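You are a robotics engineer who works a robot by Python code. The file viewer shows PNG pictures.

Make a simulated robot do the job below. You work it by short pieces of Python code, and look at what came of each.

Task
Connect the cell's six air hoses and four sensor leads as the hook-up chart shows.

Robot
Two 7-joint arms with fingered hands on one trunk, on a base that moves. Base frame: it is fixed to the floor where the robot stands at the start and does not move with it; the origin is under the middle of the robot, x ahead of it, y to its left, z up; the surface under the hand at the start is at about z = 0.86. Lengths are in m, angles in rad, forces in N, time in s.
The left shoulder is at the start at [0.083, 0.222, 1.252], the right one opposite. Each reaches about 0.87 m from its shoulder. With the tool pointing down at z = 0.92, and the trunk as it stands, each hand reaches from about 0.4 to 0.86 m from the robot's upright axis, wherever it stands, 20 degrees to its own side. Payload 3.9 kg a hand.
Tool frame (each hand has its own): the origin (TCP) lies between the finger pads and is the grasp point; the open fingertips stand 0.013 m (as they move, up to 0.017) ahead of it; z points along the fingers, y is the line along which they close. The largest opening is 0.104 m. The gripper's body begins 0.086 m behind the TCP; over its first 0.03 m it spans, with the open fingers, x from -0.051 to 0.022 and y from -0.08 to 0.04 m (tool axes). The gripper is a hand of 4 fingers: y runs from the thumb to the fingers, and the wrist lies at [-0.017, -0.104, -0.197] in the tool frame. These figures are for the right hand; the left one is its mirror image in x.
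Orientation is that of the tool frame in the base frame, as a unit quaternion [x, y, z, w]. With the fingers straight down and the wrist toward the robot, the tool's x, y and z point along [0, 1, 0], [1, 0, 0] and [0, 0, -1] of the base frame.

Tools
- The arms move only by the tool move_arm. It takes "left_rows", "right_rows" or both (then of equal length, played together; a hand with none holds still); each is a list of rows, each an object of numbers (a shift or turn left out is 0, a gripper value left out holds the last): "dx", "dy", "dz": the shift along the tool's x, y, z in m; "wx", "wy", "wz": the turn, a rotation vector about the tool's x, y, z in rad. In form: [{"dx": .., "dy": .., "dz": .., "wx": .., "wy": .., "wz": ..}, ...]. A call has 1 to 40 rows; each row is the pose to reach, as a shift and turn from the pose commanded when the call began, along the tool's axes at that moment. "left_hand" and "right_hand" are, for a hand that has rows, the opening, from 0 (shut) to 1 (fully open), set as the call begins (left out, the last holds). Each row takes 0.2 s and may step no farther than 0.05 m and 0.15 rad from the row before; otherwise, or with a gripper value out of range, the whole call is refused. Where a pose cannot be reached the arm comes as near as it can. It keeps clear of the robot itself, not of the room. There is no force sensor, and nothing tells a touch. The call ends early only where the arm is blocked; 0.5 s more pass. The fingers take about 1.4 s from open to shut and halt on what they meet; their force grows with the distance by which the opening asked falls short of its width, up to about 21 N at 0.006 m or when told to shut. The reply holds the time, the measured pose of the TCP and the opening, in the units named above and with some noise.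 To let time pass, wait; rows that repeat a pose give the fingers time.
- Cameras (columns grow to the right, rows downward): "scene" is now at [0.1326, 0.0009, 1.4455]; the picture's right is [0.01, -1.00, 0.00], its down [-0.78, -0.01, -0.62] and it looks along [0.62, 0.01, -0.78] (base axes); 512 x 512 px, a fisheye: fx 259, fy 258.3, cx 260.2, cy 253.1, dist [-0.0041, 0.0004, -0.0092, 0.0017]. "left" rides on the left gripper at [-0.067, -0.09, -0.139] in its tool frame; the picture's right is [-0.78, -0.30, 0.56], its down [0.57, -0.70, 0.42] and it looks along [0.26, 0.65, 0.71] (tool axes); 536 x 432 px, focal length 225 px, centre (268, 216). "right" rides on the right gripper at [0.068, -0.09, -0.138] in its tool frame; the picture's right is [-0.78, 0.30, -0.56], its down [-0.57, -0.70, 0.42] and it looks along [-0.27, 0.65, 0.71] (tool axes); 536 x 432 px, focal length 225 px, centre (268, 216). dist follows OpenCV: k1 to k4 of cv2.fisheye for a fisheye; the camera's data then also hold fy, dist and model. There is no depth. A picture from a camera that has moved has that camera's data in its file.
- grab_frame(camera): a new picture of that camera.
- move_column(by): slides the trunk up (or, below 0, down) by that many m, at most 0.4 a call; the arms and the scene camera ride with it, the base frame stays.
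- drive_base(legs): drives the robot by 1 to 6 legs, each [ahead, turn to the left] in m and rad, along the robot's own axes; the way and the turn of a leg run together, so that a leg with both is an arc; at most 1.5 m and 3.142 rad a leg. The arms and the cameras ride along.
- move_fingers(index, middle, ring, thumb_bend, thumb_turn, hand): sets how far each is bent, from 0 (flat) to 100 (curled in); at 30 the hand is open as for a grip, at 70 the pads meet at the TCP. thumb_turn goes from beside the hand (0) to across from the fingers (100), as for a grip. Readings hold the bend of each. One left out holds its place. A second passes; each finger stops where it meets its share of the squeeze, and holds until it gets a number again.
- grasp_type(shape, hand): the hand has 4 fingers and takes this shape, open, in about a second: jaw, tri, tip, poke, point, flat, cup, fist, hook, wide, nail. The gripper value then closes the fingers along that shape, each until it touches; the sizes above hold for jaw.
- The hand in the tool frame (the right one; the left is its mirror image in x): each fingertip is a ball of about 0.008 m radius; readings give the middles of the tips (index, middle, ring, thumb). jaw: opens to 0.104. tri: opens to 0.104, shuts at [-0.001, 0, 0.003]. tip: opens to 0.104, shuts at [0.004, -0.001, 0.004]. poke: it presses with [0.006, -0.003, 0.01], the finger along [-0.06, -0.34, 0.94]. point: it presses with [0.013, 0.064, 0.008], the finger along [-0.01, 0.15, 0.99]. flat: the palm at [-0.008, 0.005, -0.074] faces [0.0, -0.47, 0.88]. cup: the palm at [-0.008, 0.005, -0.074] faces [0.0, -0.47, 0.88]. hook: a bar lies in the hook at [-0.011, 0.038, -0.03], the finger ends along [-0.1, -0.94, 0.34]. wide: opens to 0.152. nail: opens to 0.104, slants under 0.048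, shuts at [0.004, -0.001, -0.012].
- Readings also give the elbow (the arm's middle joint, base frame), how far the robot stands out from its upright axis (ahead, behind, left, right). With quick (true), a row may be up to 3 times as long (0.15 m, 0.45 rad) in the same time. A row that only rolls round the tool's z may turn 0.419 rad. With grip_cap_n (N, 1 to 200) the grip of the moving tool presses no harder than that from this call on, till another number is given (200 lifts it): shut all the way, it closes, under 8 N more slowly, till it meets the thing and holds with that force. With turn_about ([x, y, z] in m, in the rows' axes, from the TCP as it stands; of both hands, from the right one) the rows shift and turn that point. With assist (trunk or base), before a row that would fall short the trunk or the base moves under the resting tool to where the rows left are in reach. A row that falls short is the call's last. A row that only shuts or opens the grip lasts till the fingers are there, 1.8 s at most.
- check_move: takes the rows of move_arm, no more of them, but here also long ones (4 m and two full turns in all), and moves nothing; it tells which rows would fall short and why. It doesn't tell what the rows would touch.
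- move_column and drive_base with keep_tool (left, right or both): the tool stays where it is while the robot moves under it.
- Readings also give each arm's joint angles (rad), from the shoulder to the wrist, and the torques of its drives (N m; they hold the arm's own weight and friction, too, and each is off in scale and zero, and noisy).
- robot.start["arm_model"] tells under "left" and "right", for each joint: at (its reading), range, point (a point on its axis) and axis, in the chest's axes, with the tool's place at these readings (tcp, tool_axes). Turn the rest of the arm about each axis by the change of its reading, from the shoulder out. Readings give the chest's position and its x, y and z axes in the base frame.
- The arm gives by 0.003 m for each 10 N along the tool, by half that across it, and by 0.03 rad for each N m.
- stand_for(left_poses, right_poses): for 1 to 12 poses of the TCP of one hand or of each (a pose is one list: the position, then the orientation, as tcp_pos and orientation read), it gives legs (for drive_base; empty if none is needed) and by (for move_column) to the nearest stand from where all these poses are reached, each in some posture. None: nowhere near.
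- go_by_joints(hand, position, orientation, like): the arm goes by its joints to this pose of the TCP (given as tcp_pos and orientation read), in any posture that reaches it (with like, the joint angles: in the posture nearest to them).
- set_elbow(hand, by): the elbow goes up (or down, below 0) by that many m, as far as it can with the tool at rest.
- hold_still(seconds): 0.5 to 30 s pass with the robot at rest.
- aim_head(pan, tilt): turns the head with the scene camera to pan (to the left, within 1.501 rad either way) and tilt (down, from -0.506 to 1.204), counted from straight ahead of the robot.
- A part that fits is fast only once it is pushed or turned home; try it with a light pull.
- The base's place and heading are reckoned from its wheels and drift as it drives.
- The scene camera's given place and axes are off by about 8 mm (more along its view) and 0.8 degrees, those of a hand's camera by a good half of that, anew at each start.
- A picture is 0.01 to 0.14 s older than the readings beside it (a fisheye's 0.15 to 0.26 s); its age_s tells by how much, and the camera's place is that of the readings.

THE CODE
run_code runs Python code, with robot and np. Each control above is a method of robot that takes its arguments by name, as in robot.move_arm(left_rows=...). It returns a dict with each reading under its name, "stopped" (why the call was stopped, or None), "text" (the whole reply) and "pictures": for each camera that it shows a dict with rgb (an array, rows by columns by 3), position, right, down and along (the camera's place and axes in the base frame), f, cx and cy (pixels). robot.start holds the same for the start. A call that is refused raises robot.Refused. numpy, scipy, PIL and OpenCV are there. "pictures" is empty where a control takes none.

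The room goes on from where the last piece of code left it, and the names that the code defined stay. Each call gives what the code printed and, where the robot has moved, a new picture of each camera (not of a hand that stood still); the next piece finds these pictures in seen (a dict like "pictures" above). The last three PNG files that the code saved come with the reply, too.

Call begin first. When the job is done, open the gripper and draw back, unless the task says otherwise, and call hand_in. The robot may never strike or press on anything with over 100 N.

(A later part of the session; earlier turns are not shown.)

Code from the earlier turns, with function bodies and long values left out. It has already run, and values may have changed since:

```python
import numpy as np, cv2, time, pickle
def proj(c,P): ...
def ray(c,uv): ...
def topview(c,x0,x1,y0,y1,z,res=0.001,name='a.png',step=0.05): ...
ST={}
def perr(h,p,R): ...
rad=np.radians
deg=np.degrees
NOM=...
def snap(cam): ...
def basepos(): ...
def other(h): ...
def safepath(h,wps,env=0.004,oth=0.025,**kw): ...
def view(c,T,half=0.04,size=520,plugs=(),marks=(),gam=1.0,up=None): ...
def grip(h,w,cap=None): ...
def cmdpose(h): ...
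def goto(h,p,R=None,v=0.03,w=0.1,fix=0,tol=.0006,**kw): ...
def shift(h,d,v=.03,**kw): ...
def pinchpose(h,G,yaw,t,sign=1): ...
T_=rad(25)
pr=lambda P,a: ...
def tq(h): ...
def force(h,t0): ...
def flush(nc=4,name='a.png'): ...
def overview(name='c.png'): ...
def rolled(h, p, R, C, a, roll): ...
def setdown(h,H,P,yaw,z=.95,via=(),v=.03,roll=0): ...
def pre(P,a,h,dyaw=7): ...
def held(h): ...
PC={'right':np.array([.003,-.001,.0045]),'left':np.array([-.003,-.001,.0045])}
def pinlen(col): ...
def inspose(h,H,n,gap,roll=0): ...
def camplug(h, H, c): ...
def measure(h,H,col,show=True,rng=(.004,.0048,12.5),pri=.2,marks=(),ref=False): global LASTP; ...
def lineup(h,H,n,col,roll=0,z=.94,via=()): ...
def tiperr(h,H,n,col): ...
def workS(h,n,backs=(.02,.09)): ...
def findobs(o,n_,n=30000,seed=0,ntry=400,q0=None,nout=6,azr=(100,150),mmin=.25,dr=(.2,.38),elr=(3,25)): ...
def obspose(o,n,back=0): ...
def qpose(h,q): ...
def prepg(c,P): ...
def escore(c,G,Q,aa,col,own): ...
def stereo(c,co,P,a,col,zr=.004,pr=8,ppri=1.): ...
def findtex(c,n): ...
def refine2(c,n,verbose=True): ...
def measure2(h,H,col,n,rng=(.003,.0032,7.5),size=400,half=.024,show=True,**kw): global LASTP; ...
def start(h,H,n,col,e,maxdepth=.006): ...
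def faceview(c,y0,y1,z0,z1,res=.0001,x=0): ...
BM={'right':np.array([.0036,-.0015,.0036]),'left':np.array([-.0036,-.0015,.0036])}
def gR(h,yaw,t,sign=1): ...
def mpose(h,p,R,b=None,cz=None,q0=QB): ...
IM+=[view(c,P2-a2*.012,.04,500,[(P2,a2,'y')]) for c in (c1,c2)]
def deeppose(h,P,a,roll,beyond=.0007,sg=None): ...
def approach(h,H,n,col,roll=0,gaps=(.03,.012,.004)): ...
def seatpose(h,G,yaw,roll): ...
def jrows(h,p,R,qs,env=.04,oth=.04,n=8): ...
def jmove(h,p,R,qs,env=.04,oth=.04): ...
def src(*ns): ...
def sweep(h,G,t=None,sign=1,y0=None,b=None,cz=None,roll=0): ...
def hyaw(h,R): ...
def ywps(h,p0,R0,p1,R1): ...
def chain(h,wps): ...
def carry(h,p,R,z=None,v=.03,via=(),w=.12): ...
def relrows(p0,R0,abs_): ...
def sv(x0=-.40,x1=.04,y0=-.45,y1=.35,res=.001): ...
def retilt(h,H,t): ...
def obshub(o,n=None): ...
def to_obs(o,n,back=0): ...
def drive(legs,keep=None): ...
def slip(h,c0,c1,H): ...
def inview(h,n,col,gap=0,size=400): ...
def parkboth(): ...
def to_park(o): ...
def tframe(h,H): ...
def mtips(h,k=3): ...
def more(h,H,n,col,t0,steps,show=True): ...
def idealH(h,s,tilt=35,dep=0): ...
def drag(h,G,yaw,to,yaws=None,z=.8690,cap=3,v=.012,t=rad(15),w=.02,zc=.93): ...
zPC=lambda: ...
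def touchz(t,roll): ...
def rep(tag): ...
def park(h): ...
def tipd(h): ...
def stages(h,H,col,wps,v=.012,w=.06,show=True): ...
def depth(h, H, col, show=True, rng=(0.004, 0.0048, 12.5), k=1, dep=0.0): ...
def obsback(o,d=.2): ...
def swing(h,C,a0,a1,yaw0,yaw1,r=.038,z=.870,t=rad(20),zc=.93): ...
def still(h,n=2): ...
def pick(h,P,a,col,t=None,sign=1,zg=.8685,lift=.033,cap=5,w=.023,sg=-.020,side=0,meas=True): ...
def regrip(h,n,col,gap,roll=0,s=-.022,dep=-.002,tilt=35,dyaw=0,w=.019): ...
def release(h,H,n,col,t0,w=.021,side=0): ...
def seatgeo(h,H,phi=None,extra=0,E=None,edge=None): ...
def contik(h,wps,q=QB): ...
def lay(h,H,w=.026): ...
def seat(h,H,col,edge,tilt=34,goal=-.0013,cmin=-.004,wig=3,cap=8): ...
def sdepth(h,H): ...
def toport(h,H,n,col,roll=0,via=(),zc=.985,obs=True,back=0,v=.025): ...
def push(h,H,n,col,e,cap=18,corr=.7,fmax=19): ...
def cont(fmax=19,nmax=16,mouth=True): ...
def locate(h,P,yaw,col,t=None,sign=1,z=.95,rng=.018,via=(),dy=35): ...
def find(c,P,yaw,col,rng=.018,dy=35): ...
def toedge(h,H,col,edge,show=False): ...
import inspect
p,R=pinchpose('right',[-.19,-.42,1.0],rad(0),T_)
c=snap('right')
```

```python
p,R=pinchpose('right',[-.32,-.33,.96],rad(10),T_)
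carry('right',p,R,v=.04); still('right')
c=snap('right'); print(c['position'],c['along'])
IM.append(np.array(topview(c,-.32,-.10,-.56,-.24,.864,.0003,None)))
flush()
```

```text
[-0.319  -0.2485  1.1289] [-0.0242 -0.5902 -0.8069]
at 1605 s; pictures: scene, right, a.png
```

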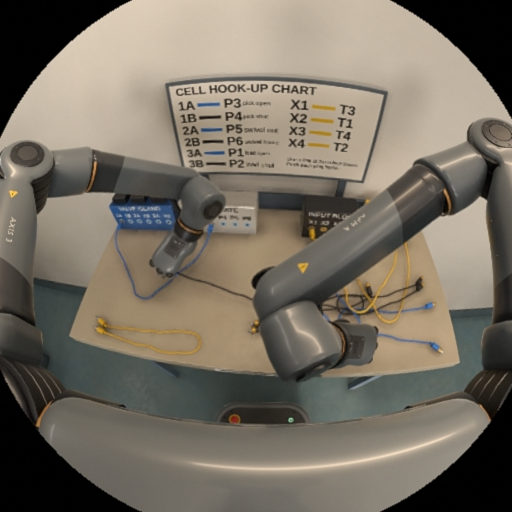

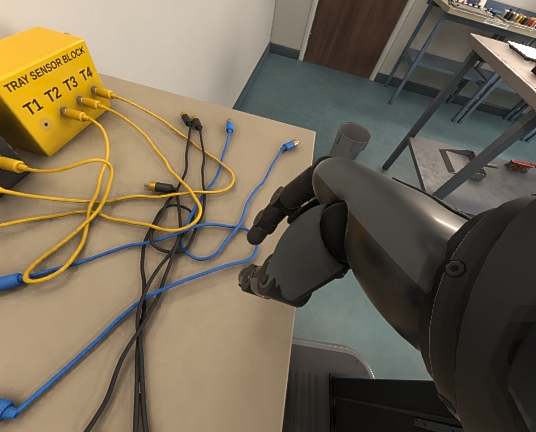

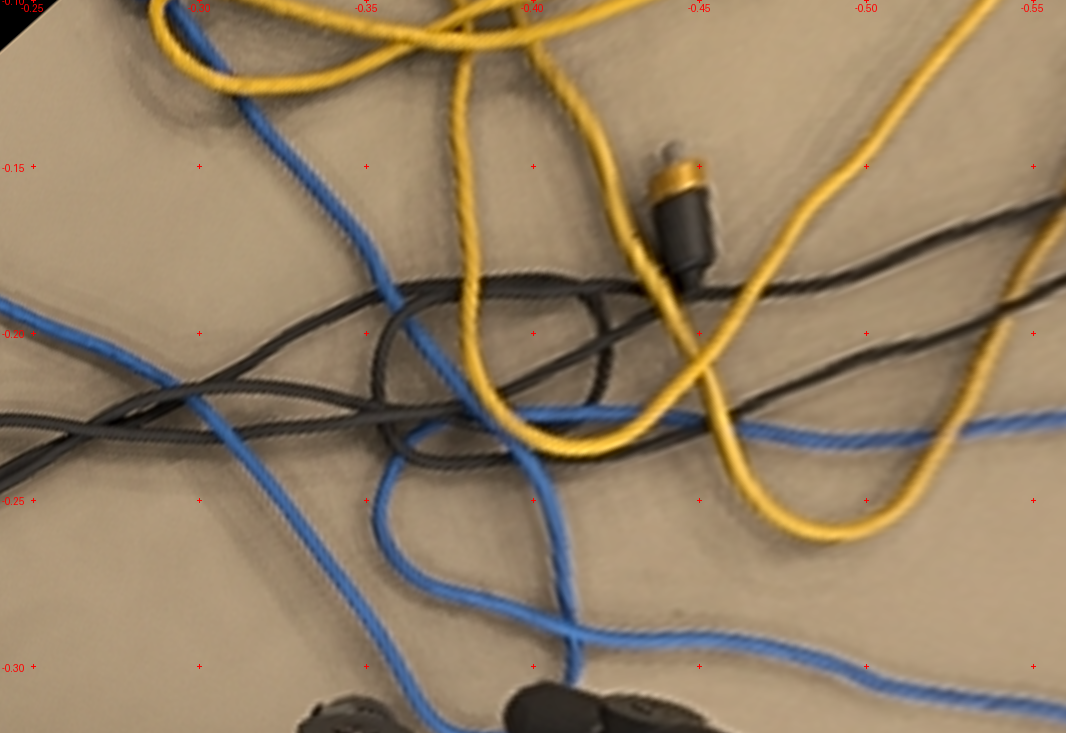

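```python
h='left'; t0=tq(h)
for k in range(2):
    p0,R0=cmdpose(h); safepath(h,[(p0+[-.005,.04,.005],R0)],v=.008)
    print(cmdpose(h)[0],tipd(h),force(h,t0))
    c=snap('right'); IM.append(np.array(topview(c,-.32,-.08,-.58,-.22,.864,.0005,None)))
flush(2)
```

```text
[-0.1679  0.1162  0.9128] 14.1 [-0.1 -0.1  0.7]
[-0.1729  0.1562  0.9178] 14.1 [ 0.3  0.5 -0.6]
at 1609 s; pictures: scene, left, a.png
```

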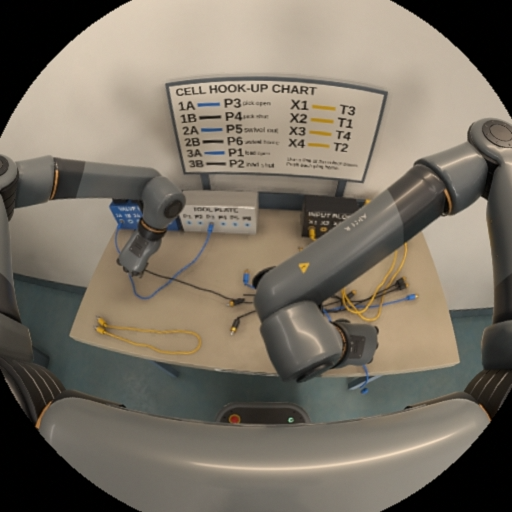

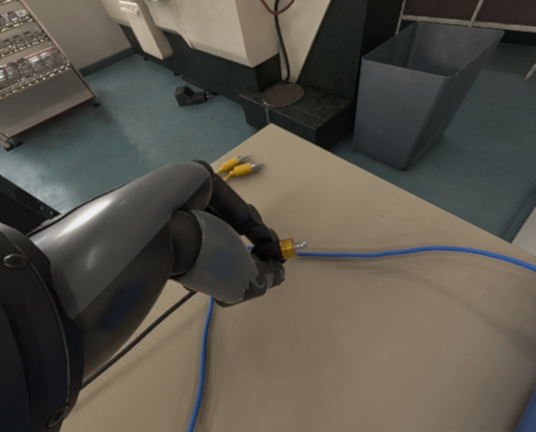

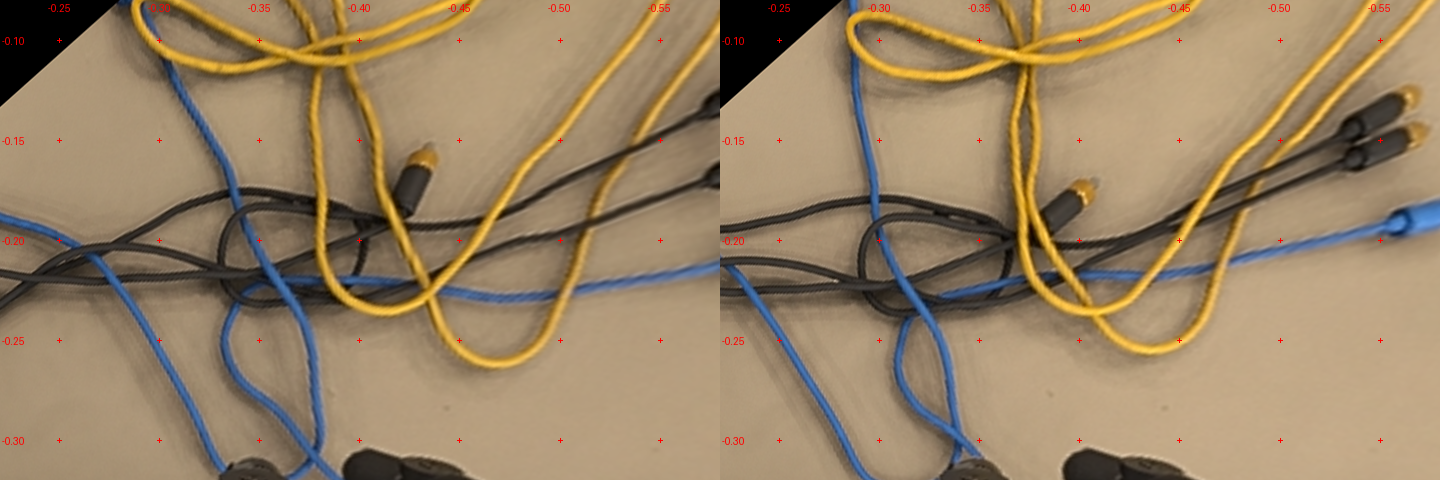

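```python
c=snap('right'); IM.append(c['rgb'])
s=snap('scene'); IM.append(cv2.resize(s['rgb'][270:420,290:470],None,fx=3,fy=3,interpolation=cv2.INTER_CUBIC))
flush(2)
```

```text
at 1612 s; pictures: a.png
```

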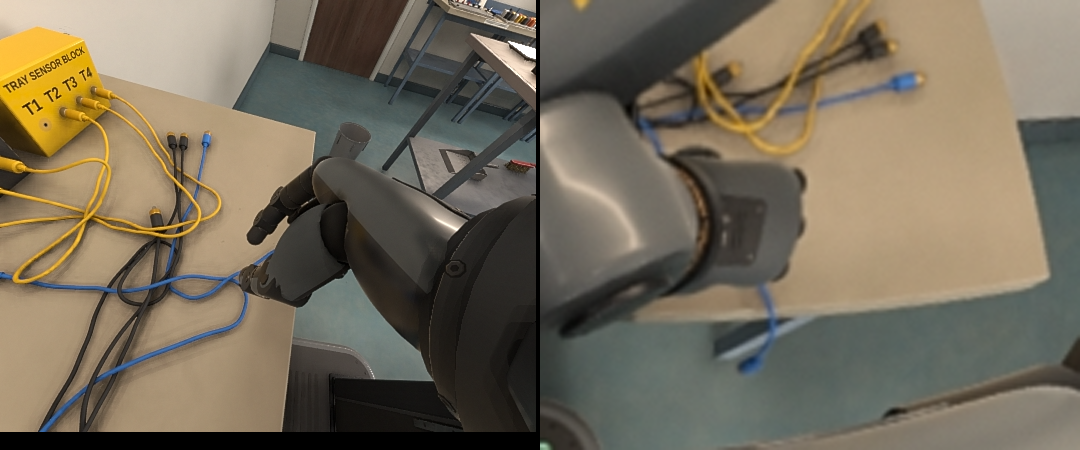

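```python
p,R=pinchpose('right',[-.19,-.52,1.02],rad(0),T_)
carry('right',p,R,z=1.0,v=.04); still('right')
sv(-.50,.02,-.70,.0,.0007); flush()
```

```text
at 1618 s; pictures: scene, right, a.png
```

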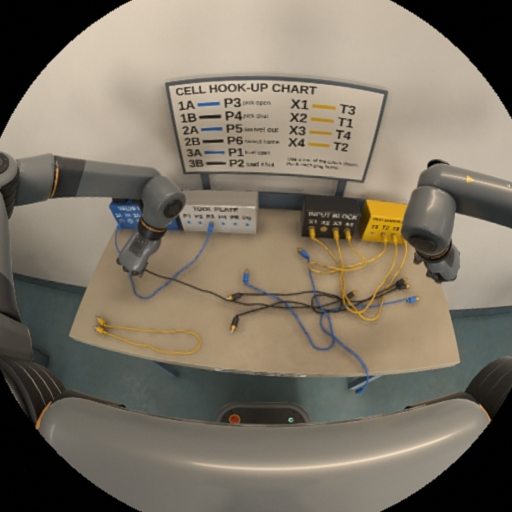

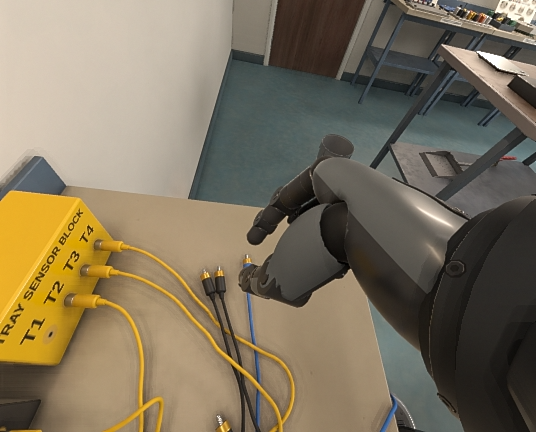

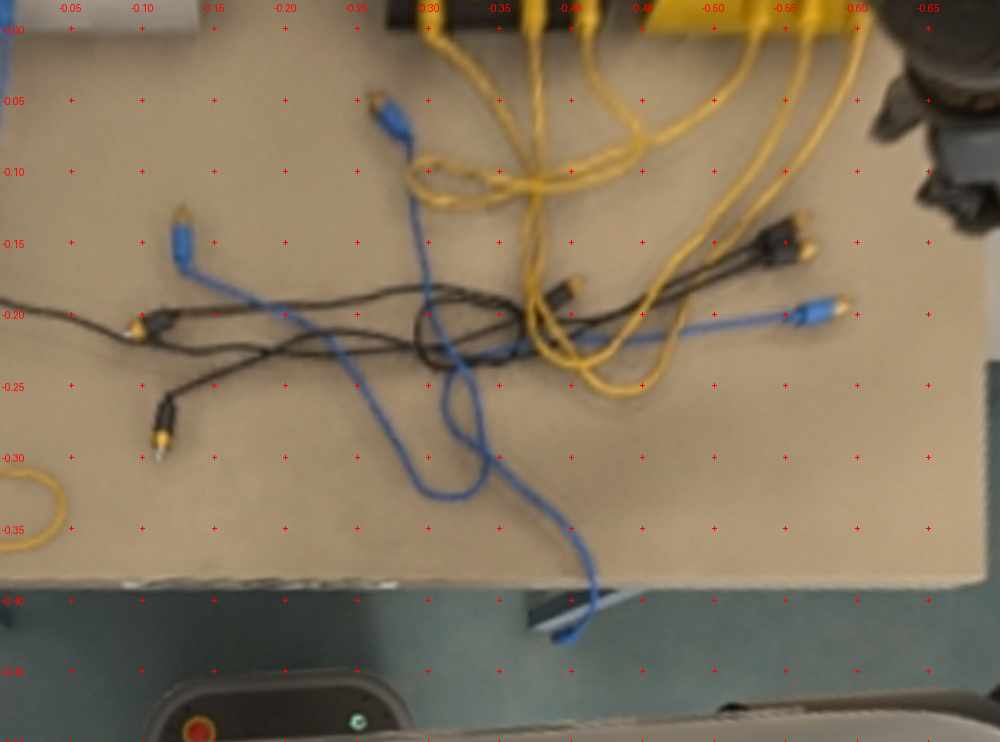

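```python
print(deg(T_),basepos(),ST['chest position'])
for t in (0,15,35):
    print(t,sweep('right',[-.405,-.42,.85],t=rad(t)))
print({k:ST[k] for k in ST if 'stand' in k or 'out' in k})
print(PC['right'],BM['right'],NOM['right'])
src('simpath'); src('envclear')
```

```text
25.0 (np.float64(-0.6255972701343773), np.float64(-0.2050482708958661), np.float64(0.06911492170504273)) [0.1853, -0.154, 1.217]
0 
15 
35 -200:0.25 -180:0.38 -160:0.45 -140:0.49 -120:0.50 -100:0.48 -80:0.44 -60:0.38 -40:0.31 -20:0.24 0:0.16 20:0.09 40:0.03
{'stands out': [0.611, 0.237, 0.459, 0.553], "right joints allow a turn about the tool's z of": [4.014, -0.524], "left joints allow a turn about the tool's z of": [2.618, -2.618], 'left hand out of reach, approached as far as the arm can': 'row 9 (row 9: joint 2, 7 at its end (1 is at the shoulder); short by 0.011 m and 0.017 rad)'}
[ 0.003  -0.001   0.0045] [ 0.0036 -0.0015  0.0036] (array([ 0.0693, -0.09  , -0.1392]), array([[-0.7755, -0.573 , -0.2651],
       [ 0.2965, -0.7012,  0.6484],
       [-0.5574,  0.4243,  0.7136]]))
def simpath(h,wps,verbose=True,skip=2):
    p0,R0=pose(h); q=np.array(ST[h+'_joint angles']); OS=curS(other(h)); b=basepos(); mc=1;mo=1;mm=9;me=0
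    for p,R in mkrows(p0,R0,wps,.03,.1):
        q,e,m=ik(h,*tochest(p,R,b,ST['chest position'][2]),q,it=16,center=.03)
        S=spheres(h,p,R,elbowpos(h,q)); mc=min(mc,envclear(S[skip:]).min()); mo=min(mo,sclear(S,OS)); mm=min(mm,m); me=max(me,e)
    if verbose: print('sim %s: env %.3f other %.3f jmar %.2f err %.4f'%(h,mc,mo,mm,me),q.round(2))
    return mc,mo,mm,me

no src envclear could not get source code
at 1618 s; pictures: none, as the robot has not moved
```

```python
h='right'; CS=[]
for G,yw in (([-.45,-.40,.95],-30),([-.40,-.38,.95],-100)):
    p,R=pinchpose(h,G,rad(yw),rad(35)); carry(h,p,R,z=1.0,v=.04); still(h); c=snap(h); CS.append(c); print(c['position'])
    IM.append(c['rgb'])
flush(2)
```

```text
sim right: env 0.117 other 0.317 jmar 0.03 err 0.0559 [ 1.82  0.47 -2.04  2.48 -1.35  1.41  1.69]
right hand would fall short: row 1, 2, 3 (row 1: joint 3, 4 at its end (1 is at the shoulder); short by 0.02 m and 0.035 rad; the last pose is in reach with the trunk moved by 0.15 m; with assist the robot looks for a place from which the rows are in reach)
Traceback (most recent call last):
  File "code224", line 3, in <module>
    p,R=pinchpose(h,G,rad(yw),rad(35)); carry(h,p,R,z=1.0,v=.04); still(h); c=snap(h); CS.append(c); print(c['position'])
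                                        ~~~~~^^^^^^^^^^^^^^^^^^^
  File "code108", line 23, in carry
    return safepath(h,chain(h,wps),v=v,w=w)
  File "code30", line 11, in safepath
    simpath(h,wps); print(t); raise Stop('path refused')
                              ^^^^^^^^^^^^^^^^^^^^^^^^^^
Stop: path refused
at 1618 s; pictures: scene
```

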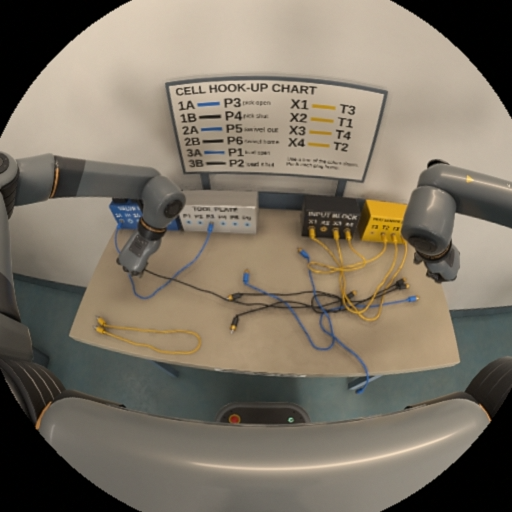

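```python
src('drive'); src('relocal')
drive([[-.15,0]],keep='left')
print(basepos(),cmdpose('left')[0],cmdpose('right')[0],tipd('left'))
```

```text
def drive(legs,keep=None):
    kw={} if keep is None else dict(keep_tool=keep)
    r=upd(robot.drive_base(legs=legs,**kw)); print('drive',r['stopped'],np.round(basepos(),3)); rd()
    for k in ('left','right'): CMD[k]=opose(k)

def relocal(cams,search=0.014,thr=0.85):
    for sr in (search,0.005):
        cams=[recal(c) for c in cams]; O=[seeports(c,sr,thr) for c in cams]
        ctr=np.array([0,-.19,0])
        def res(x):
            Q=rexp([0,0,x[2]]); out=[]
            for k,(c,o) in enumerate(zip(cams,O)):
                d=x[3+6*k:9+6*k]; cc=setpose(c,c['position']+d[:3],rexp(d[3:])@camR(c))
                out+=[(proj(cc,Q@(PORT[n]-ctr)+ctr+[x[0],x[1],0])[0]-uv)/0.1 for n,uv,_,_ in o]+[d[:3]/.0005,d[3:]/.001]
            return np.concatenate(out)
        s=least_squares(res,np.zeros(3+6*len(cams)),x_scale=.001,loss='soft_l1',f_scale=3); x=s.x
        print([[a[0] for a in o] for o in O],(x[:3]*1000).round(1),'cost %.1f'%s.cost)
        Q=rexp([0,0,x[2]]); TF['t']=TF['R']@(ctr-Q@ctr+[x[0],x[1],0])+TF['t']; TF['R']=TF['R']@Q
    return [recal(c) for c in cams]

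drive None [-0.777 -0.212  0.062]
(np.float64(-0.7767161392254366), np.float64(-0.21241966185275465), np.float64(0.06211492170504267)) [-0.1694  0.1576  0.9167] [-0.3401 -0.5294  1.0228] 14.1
at 1623 s; pictures: scene, right
```

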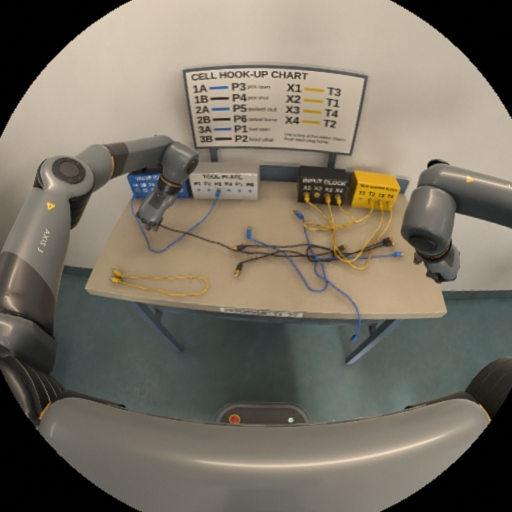

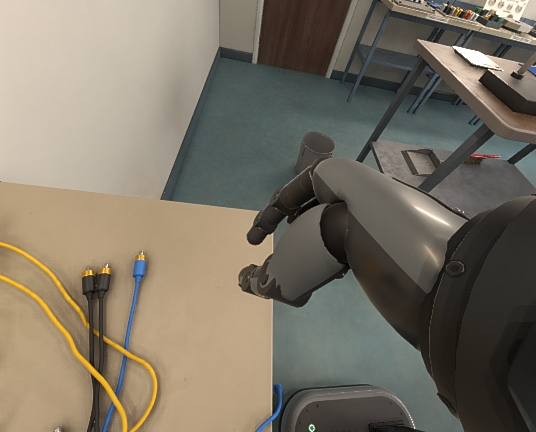

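```python
h='right'; CS=[]
for G,yw,t in (([-.45,-.40,.95],20,45),([-.46,-.44,.88],0,50)):
    p,R=pinchpose(h,G,rad(yw),rad(t)); carry(h,p,R,v=.04); still(h); c=snap(h); CS.append(c); print(c['position'])
    IM.append(cv2.resize(c['rgb'],None,fx=1.45,fy=1.45,interpolation=cv2.INTER_CUBIC))
flush(2)
```

```text
sim right: env 0.124 other 0.364 jmar 0.03 err 0.0762 [ 1.94  0.58 -2.21  2.48 -2.08  1.66  1.17]
right hand would fall short: row 1 (row 1: joint 3, 4 at its end (1 is at the shoulder); short by 0.111 m and 0.297 rad; the last pose is in reach with the trunk moved by 0.1 m; with assist the robot looks for a place from which the rows are in reach)
Traceback (most recent call last):
  File "code226", line 3, in <module>
    p,R=pinchpose(h,G,rad(yw),rad(t)); carry(h,p,R,v=.04); still(h); c=snap(h); CS.append(c); print(c['position'])
                                       ~~~~~^^^^^^^^^^^^^
  File "code108", line 23, in carry
    return safepath(h,chain(h,wps),v=v,w=w)
  File "code30", line 11, in safepath
    simpath(h,wps); print(t); raise Stop('path refused')
                              ^^^^^^^^^^^^^^^^^^^^^^^^^^
Stop: path refused
at 1624 s; pictures: scene
```

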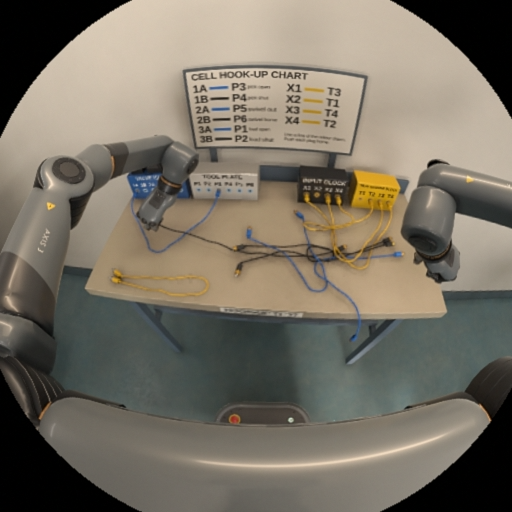

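```python
for G in ([-.405,-.42,.85],[-.42,-.42,.92],[-.40,-.42,1.05],[-.32,-.52,1.05]):
  for t in (10,25,40):
    print(G,t,sweep('right',G,t=rad(t),y0=-60))
```

```text
[-0.405, -0.42, 0.85] 10 -200:0.40 -180:0.51 -160:0.62 -140:0.71 -120:0.77 -100:0.64 -80:0.55 -60:0.48 -40:0.45 -20:0.45 0:0.44 20:0.32 40:0.19 60:0.08
[-0.405, -0.42, 0.85] 25 -260:0.12 -240:0.24 -220:0.40 -200:0.56 -180:0.70 -160:0.81 -140:0.74 -120:0.61 -100:0.53 -80:0.48 -60:0.44 -40:0.45 -20:0.47 0:0.36 20:0.22 40:0.09
[-0.405, -0.42, 0.85] 40 -300:0.08 -280:0.10 -260:0.16 -240:0.27 -220:0.55 -200:0.75 -180:0.91 -160:0.70 -140:0.56 -120:0.46 -100:0.41 -80:0.40 -60:0.39 -40:0.42 -20:0.39 0:0.29 20:0.15
[-0.42, -0.42, 0.92] 10 -220:0.14 -200:0.22 -180:0.34 -160:0.45 -140:0.54 -120:0.60 -100:0.58 -80:0.49 -60:0.41 -40:0.38 -20:0.39 0:0.28 20:0.15
[-0.42, -0.42, 0.92] 25 -240:0.04 -220:0.22 -200:0.39 -180:0.52 -160:0.63 -140:0.69 -120:0.57 -100:0.48 -80:0.43 -60:0.38 -40:0.39 -20:0.33 0:0.18 20:0.04
[-0.42, -0.42, 0.92] 40 -240:0.07 -220:0.36 -200:0.56 -180:0.71 -160:0.68 -140:0.53 -120:0.43 -100:0.38 -80:0.37 -60:0.35 -40:0.40 -20:0.33 0:0.16
[-0.4, -0.42, 1.05] 10 -220:0.07 -200:0.19 -180:0.32 -160:0.43 -140:0.52 -120:0.49 -100:0.37 -80:0.28 -60:0.21 -40:0.20 -20:0.21 0:0.23 20:0.12
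[-0.4, -0.42, 1.05] 25 -220:0.19 -200:0.35 -180:0.49 -160:0.60 -140:0.49 -120:0.37 -100:0.29 -80:0.24 -60:0.21 -40:0.23 -20:0.26 0:0.11
[-0.4, -0.42, 1.05] 40 -240:0.09 -220:0.31 -200:0.50 -180:0.65 -160:0.49 -140:0.34 -120:0.25 -100:0.21 -80:0.20 -60:0.21 -40:0.25 -20:0.21
[-0.32, -0.52, 1.05] 10 -240:0.16 -220:0.42 -200:0.55 -180:0.69 -160:0.61 -140:0.43 -120:0.29 -100:0.20 -80:0.14 -60:0.12 -40:0.13 -20:0.16 0:0.21 20:0.29 40:0.21 60:0.16 80:0.19 100:0.28
[-0.32, -0.52, 1.05] 25 -260:0.16 -240:0.37 -220:0.54 -200:0.70 -180:0.60 -160:0.41 -140:0.27 -120:0.18 -100:0.13 -80:0.12 -60:0.13 -40:0.16 -20:0.20 0:0.26 20:0.13 40:0.07 60:0.11 80:0.23 100:0.10
[-0.32, -0.52, 1.05] 40 -280:0.05 -260:0.27 -240:0.46 -220:0.61 -200:0.63 -180:0.40 -160:0.22 -140:0.11 -120:0.06 -100:0.07 -80:0.10 -60:0.14 -40:0.19 -20:0.22 0:0.11
at 1624 s; pictures: none, as the robot has not moved
```

```python
h='right'; CS=[]
for G,yw,t in (([-.45,-.42,.93],-15,30),([-.42,-.44,.91],-70,30)):
    p,R=pinchpose(h,G,rad(yw),rad(t)); carry(h,p,R,v=.04); still(h); c=snap(h); CS.append(c); print(c['position'])
    IM.append(cv2.resize(c['rgb'],None,fx=1.45,fy=1.45,interpolation=cv2.INTER_CUBIC))
flush(2)
```

```text
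[-0.4289 -0.3378  1.0939]
[-0.3427 -0.4098  1.0757]
at 1629 s; pictures: scene, right, a.png
```

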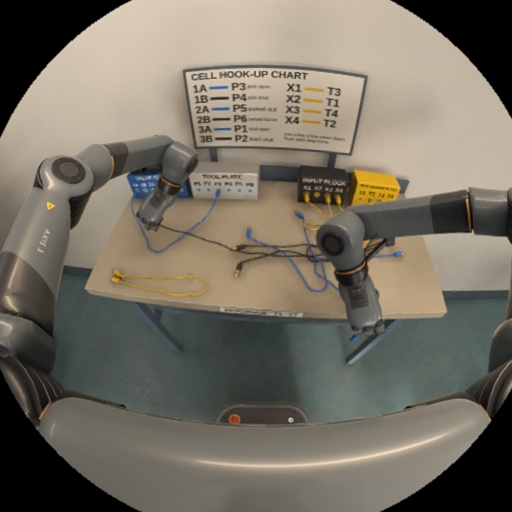

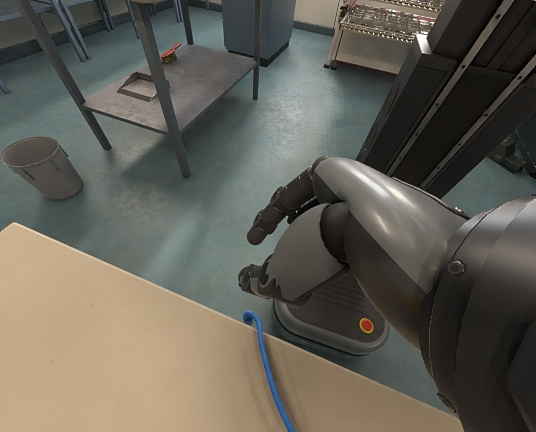

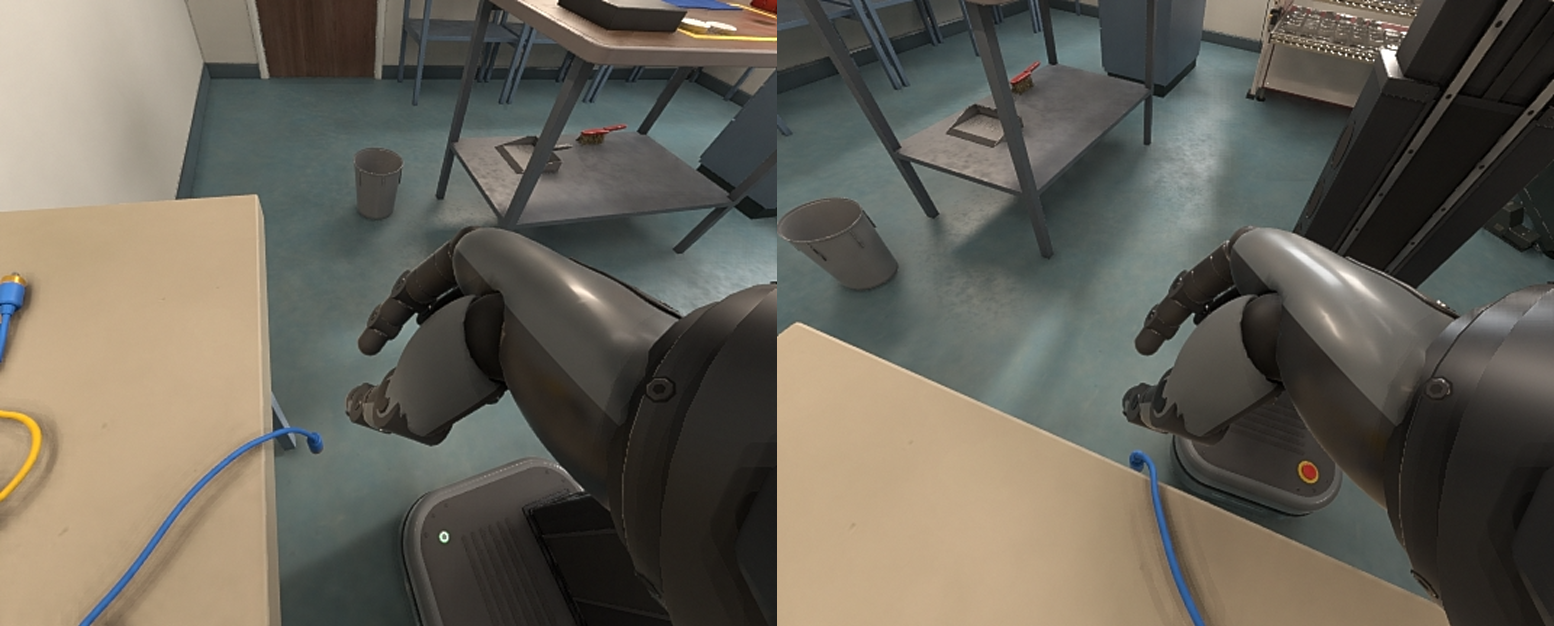

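```python
from scipy import ndimage as ndi
def bluemask(c):
    r=c['rgb'].astype(float); return np.clip((r[...,2]-r[...,0])/(r.sum(2)+30)-.12,0,1)*(r[...,2]>r[...,1]+15)
m1,m2=[ndi.gaussian_filter(bluemask(c),1.0) for c in CS]
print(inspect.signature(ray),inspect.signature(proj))
for u in range(90,222,8):
    col_=m1[280:431,u]; 
    if col_.max()<.03: continue
    k=np.argmax(col_); w=col_[max(k-6,0):k+7]; v=280+max(k-6,0)+(w*np.arange(len(w))).sum()/w.sum()
    d=np.ravel(ray(CS[0],[u,v])); S=np.linspace(.18,.5,640); X=CS[0]['position']+S[:,None]*d
    uv=proj(CS[1],X); val=ndi.map_coordinates(m2,[uv[:,1],uv[:,0]],order=1)
    if val.max()>.03:
        w=np.clip(val-.6*val.max(),0,None); print(u,round(v,1),((X*w[:,None]).sum(0)/w.sum()).round(4),val.max().round(2),(w>0).sum())
```

```text
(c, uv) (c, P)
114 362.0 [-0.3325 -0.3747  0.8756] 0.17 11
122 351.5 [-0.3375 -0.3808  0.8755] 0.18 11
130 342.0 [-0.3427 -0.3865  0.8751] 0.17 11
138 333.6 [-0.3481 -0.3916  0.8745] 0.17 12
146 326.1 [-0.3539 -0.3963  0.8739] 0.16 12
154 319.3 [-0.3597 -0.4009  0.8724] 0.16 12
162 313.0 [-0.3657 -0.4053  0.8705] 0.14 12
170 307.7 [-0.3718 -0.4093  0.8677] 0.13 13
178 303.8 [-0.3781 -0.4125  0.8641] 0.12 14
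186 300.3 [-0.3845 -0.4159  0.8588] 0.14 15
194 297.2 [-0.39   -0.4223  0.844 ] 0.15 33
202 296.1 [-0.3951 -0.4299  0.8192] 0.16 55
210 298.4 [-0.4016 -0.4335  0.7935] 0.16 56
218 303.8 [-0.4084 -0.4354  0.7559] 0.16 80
at 1629 s; pictures: none, as the robot has not moved
```

```python
h='right'; G=np.array([-.3435,-.387,.8722]); yw=rad(-131); t=rad(15)
p,R=pinchpose(h,G,yw,t); grip(h,.022)
carry(h,p+[0,0,.03],R,z=.93,v=.03); goto(h,p+[0,0,.012],R,v=.008); e=perr(h,p+[0,0,.012],R)[0]; print(e*1000)
IM.append(view(snap(h),G,.04,400,[],[G]))
t0=tq(h); goto(h,p+.7*e,R,v=.003); print(force(h,t0),perr(h,p,R)[0]*1000); IM.append(view(snap(h),G,.04,400,[],[G]))
grip(h,0,cap=8); print(tipd(h),ST[h+'_gripper_width']); IM.append(view(snap(h),G,.04,400,[],[G])); flush()
```

```text
[ 0.0347  0.4652 -0.3629]
[-0.5  0.1 -0.5] [ 0.3886 -1.108   0.0371]
13.8 0.0
at 1637 s; pictures: scene, right, a.png
```

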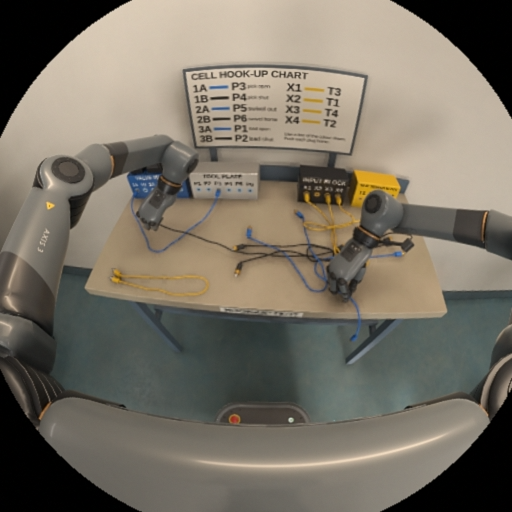

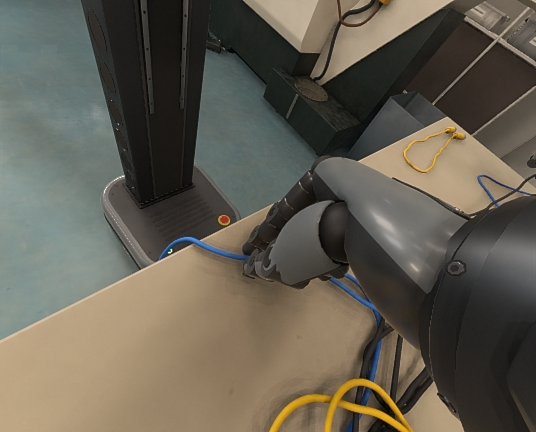

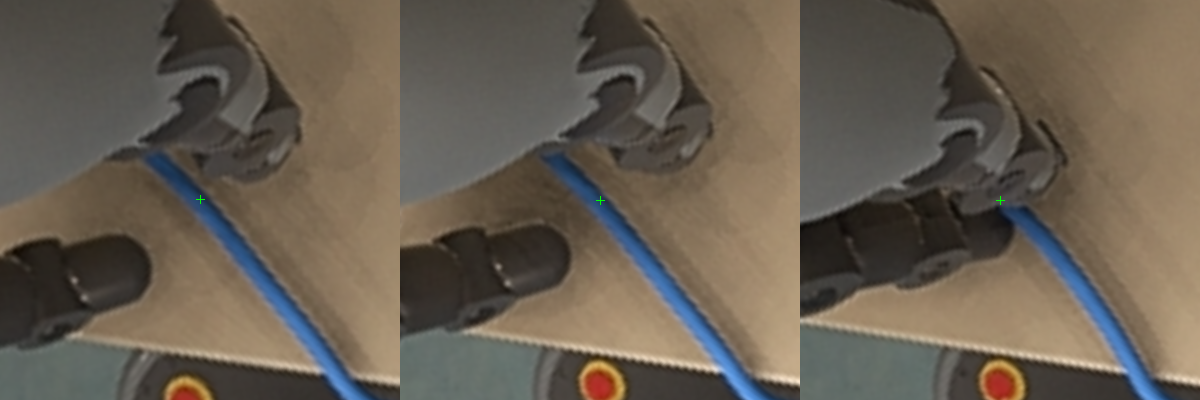

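```python
for G2,y2 in (([-.338,-.387,.89],-131),([-.32,-.39,.93],-135)):
    safepath(h,[pinchpose(h,G2,rad(y2),t)],v=.008); print(tipd(h),force(h,t0)); IM.append(view(snap(h),np.array(G2),.09,400))
flush()
```

```text
11.8 [-0.1 -0.4  0.9]
11.8 [ 0.9 -0.6  1.4]
at 1643 s; pictures: scene, right, a.png
```

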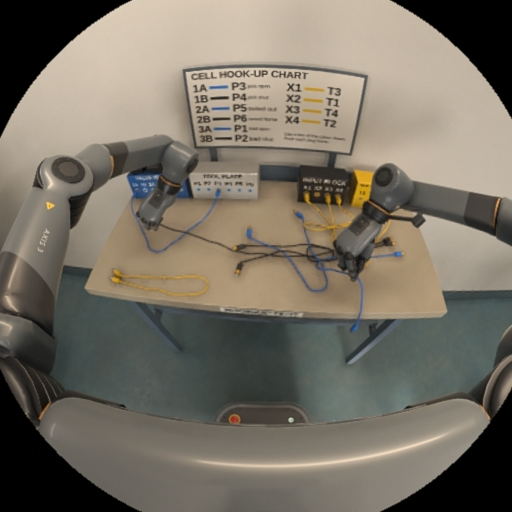

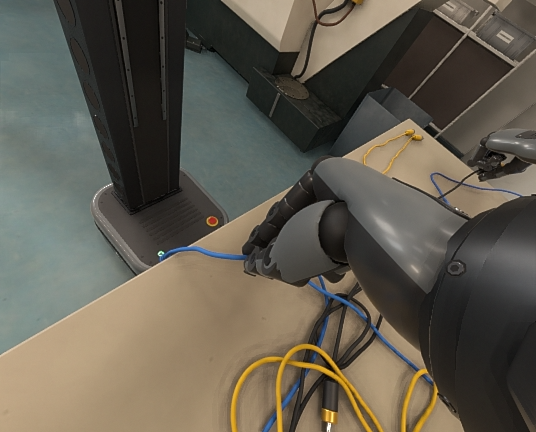

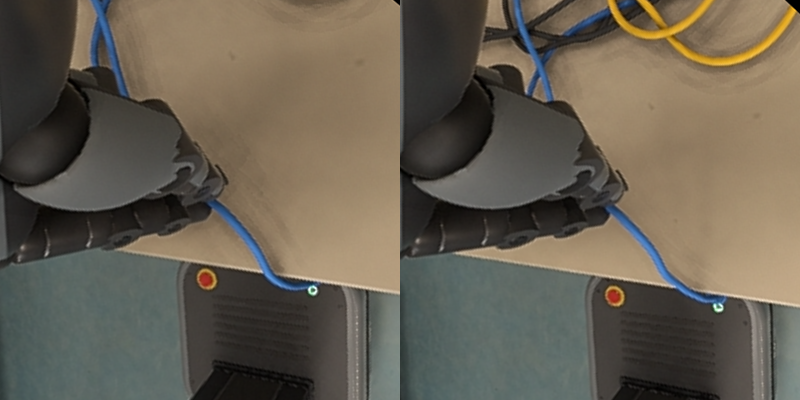

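```python
for G2,y2 in (([-.305,-.40,.98],-135),([-.285,-.41,1.03],-130)):
    safepath(h,[pinchpose(h,G2,rad(y2),t)],v=.008); print(tipd(h),force(h,t0)); s=snap('scene'); IM.append(cv2.resize(s['rgb'][200:360,270:450],None,fx=3,fy=3,interpolation=cv2.INTER_CUBIC))
flush()
```

```text
11.8 [ 0.4 -0.2  1.8]
11.8 [ 1.1 -1.1  3.6]
at 1650 s; pictures: scene, right, a.png
```

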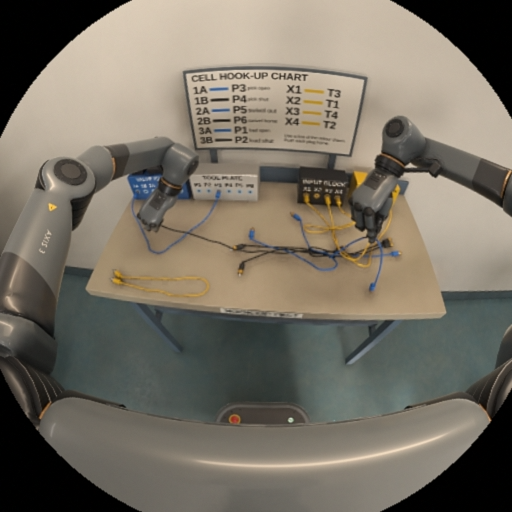

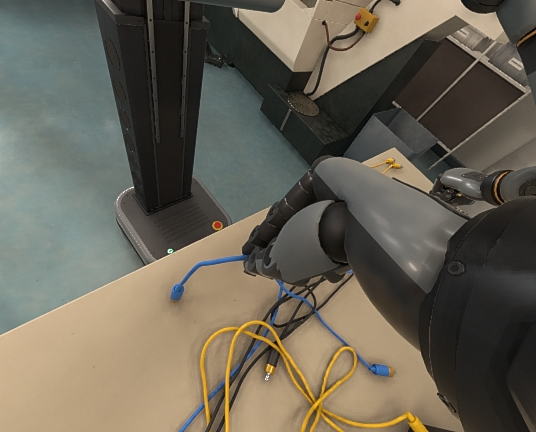

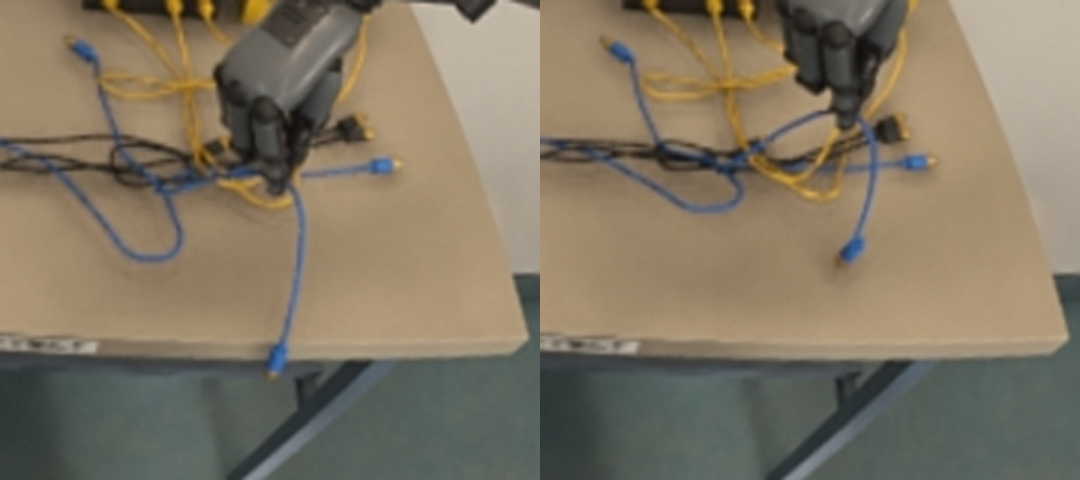

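```python
for G2,y2 in (([-.27,-.45,1.04],-75),([-.275,-.44,.97],-70),([-.28,-.42,.91],-75)):
    safepath(h,chain(h,[pinchpose(h,G2,rad(y2),t)]),v=.01,w=.08); print(tipd(h),force(h,t0)); s=snap('scene'); IM.append(cv2.resize(s['rgb'][200:360,290:460],None,fx=3,fy=3,interpolation=cv2.INTER_CUBIC))
flush()
```

```text
11.8 [ 0.6 -1.5  2.8]
11.8 [ 1.  -1.2  2.8]
11.8 [ 0.4 -1.1  1.6]
at 1660 s; pictures: scene, right, a.png
```

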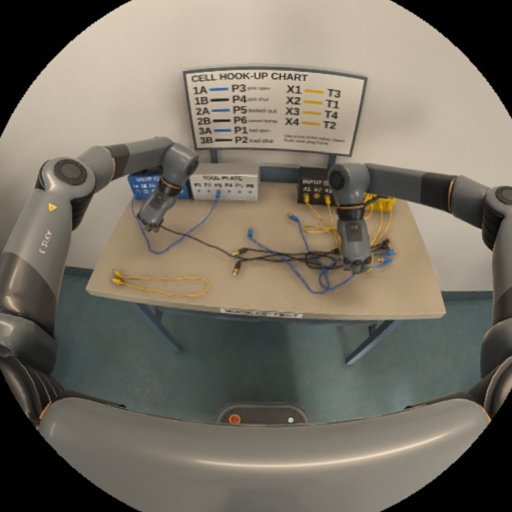

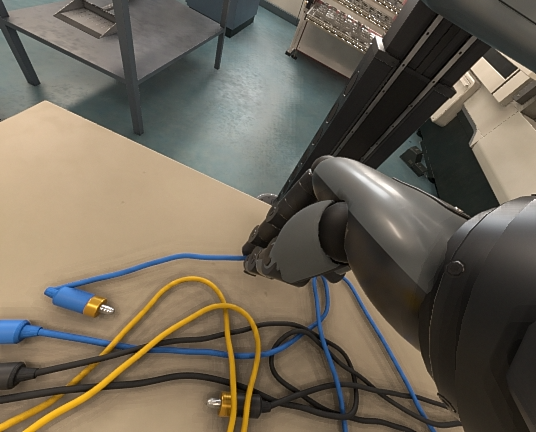

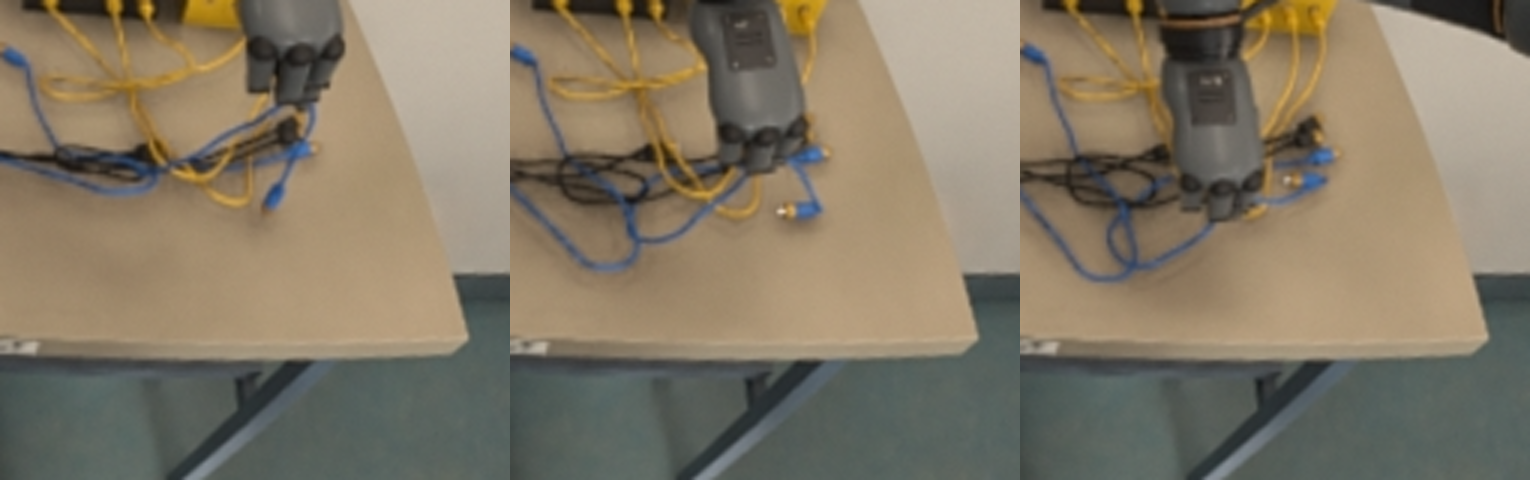

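```python
safepath(h,chain(h,[pinchpose(h,[-.28,-.43,.875],rad(-80),t)]),v=.008,w=.08); grip(h,.03); shift(h,[0,0,.06],v=.012)
p,R=pinchpose('right',[-.33,-.30,.96],rad(0),rad(20))
carry('right',p,R,z=.96,v=.04); still('right')
c=snap('right'); print(c['position'],c['along'])
IM.append(np.array(topview(c,-.34,-.10,-.58,-.16,.864,.0003,None)))
flush()
```

```text
[-0.3005 -0.2215  1.1241] [-0.1935 -0.5728 -0.7966]
at 1668 s; pictures: scene, right, a.png
```

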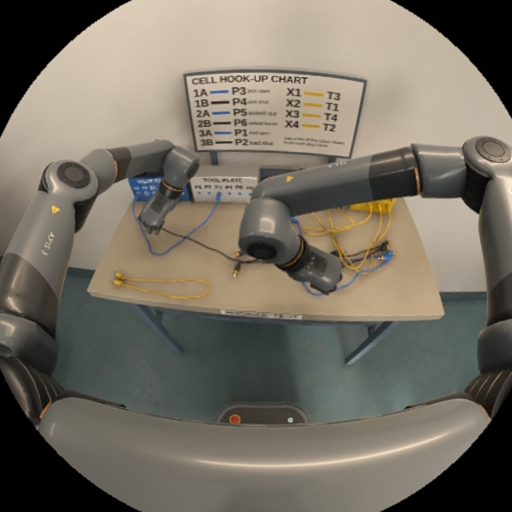

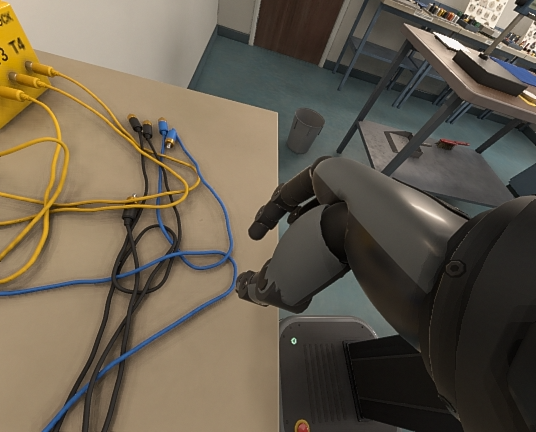

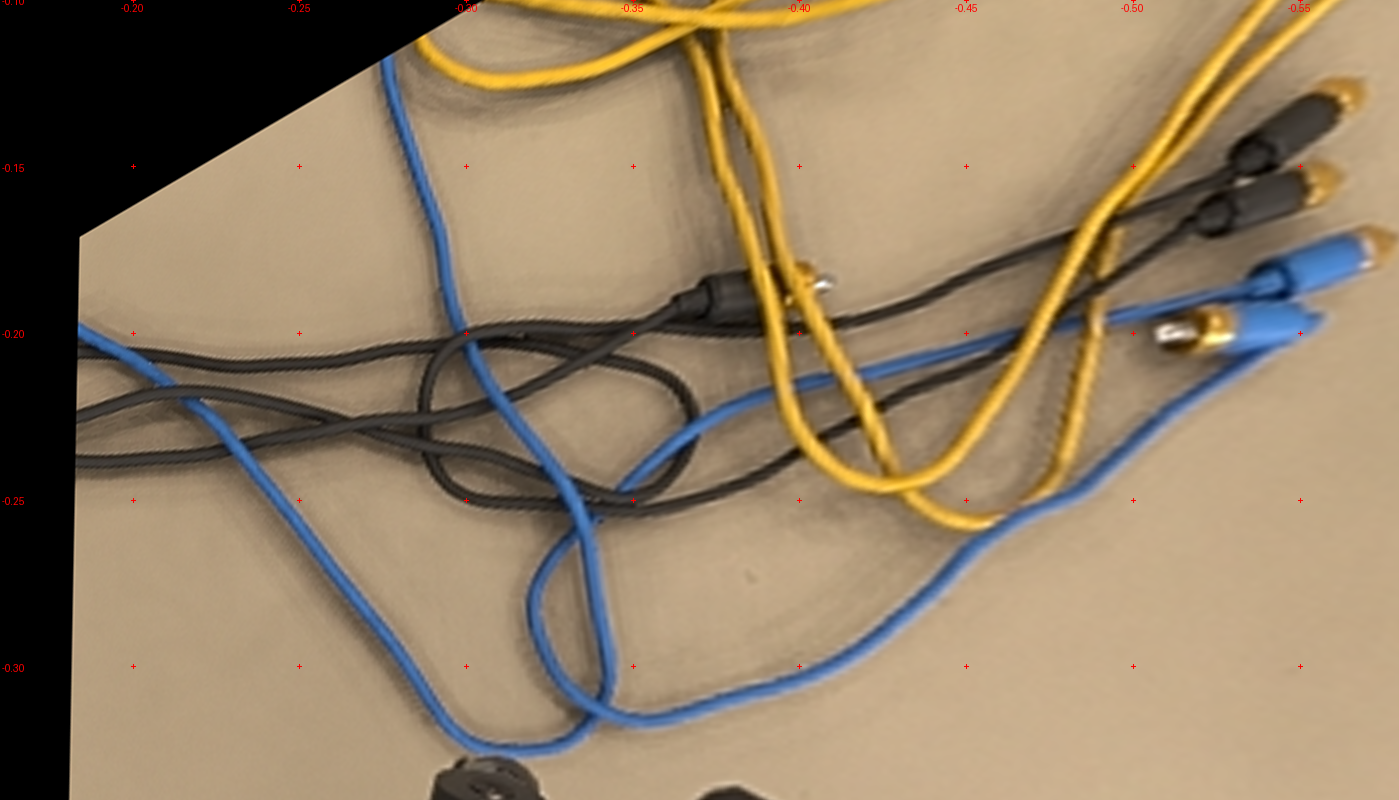

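```python
def tow(d,n=1,box=(-.37,-.10,-.50,-.14),v=.008,h='left'):
    t0=tq(h)
    for k in range(n):
        p0,R0=cmdpose(h); safepath(h,[(p0+d,R0)],v=v)
        print(cmdpose(h)[0],tipd(h),force(h,t0))
        c=snap(other(h)); IM.append(np.array(topview(c,*box,.864,.0007,None)))
tow([0,.03,.004],3); flush(3)
```

```text
[-0.1694  0.1876  0.9207] 11.5 [ 0.4  0.9 -0.5]
[-0.1694  0.2176  0.9247] 11.5 [ 0.5  1.  -0.1]
[-0.1694  0.2476  0.9287] 11.5 [ 0.6  1.1 -0.5]
at 1672 s; pictures: scene, left, a.png
```

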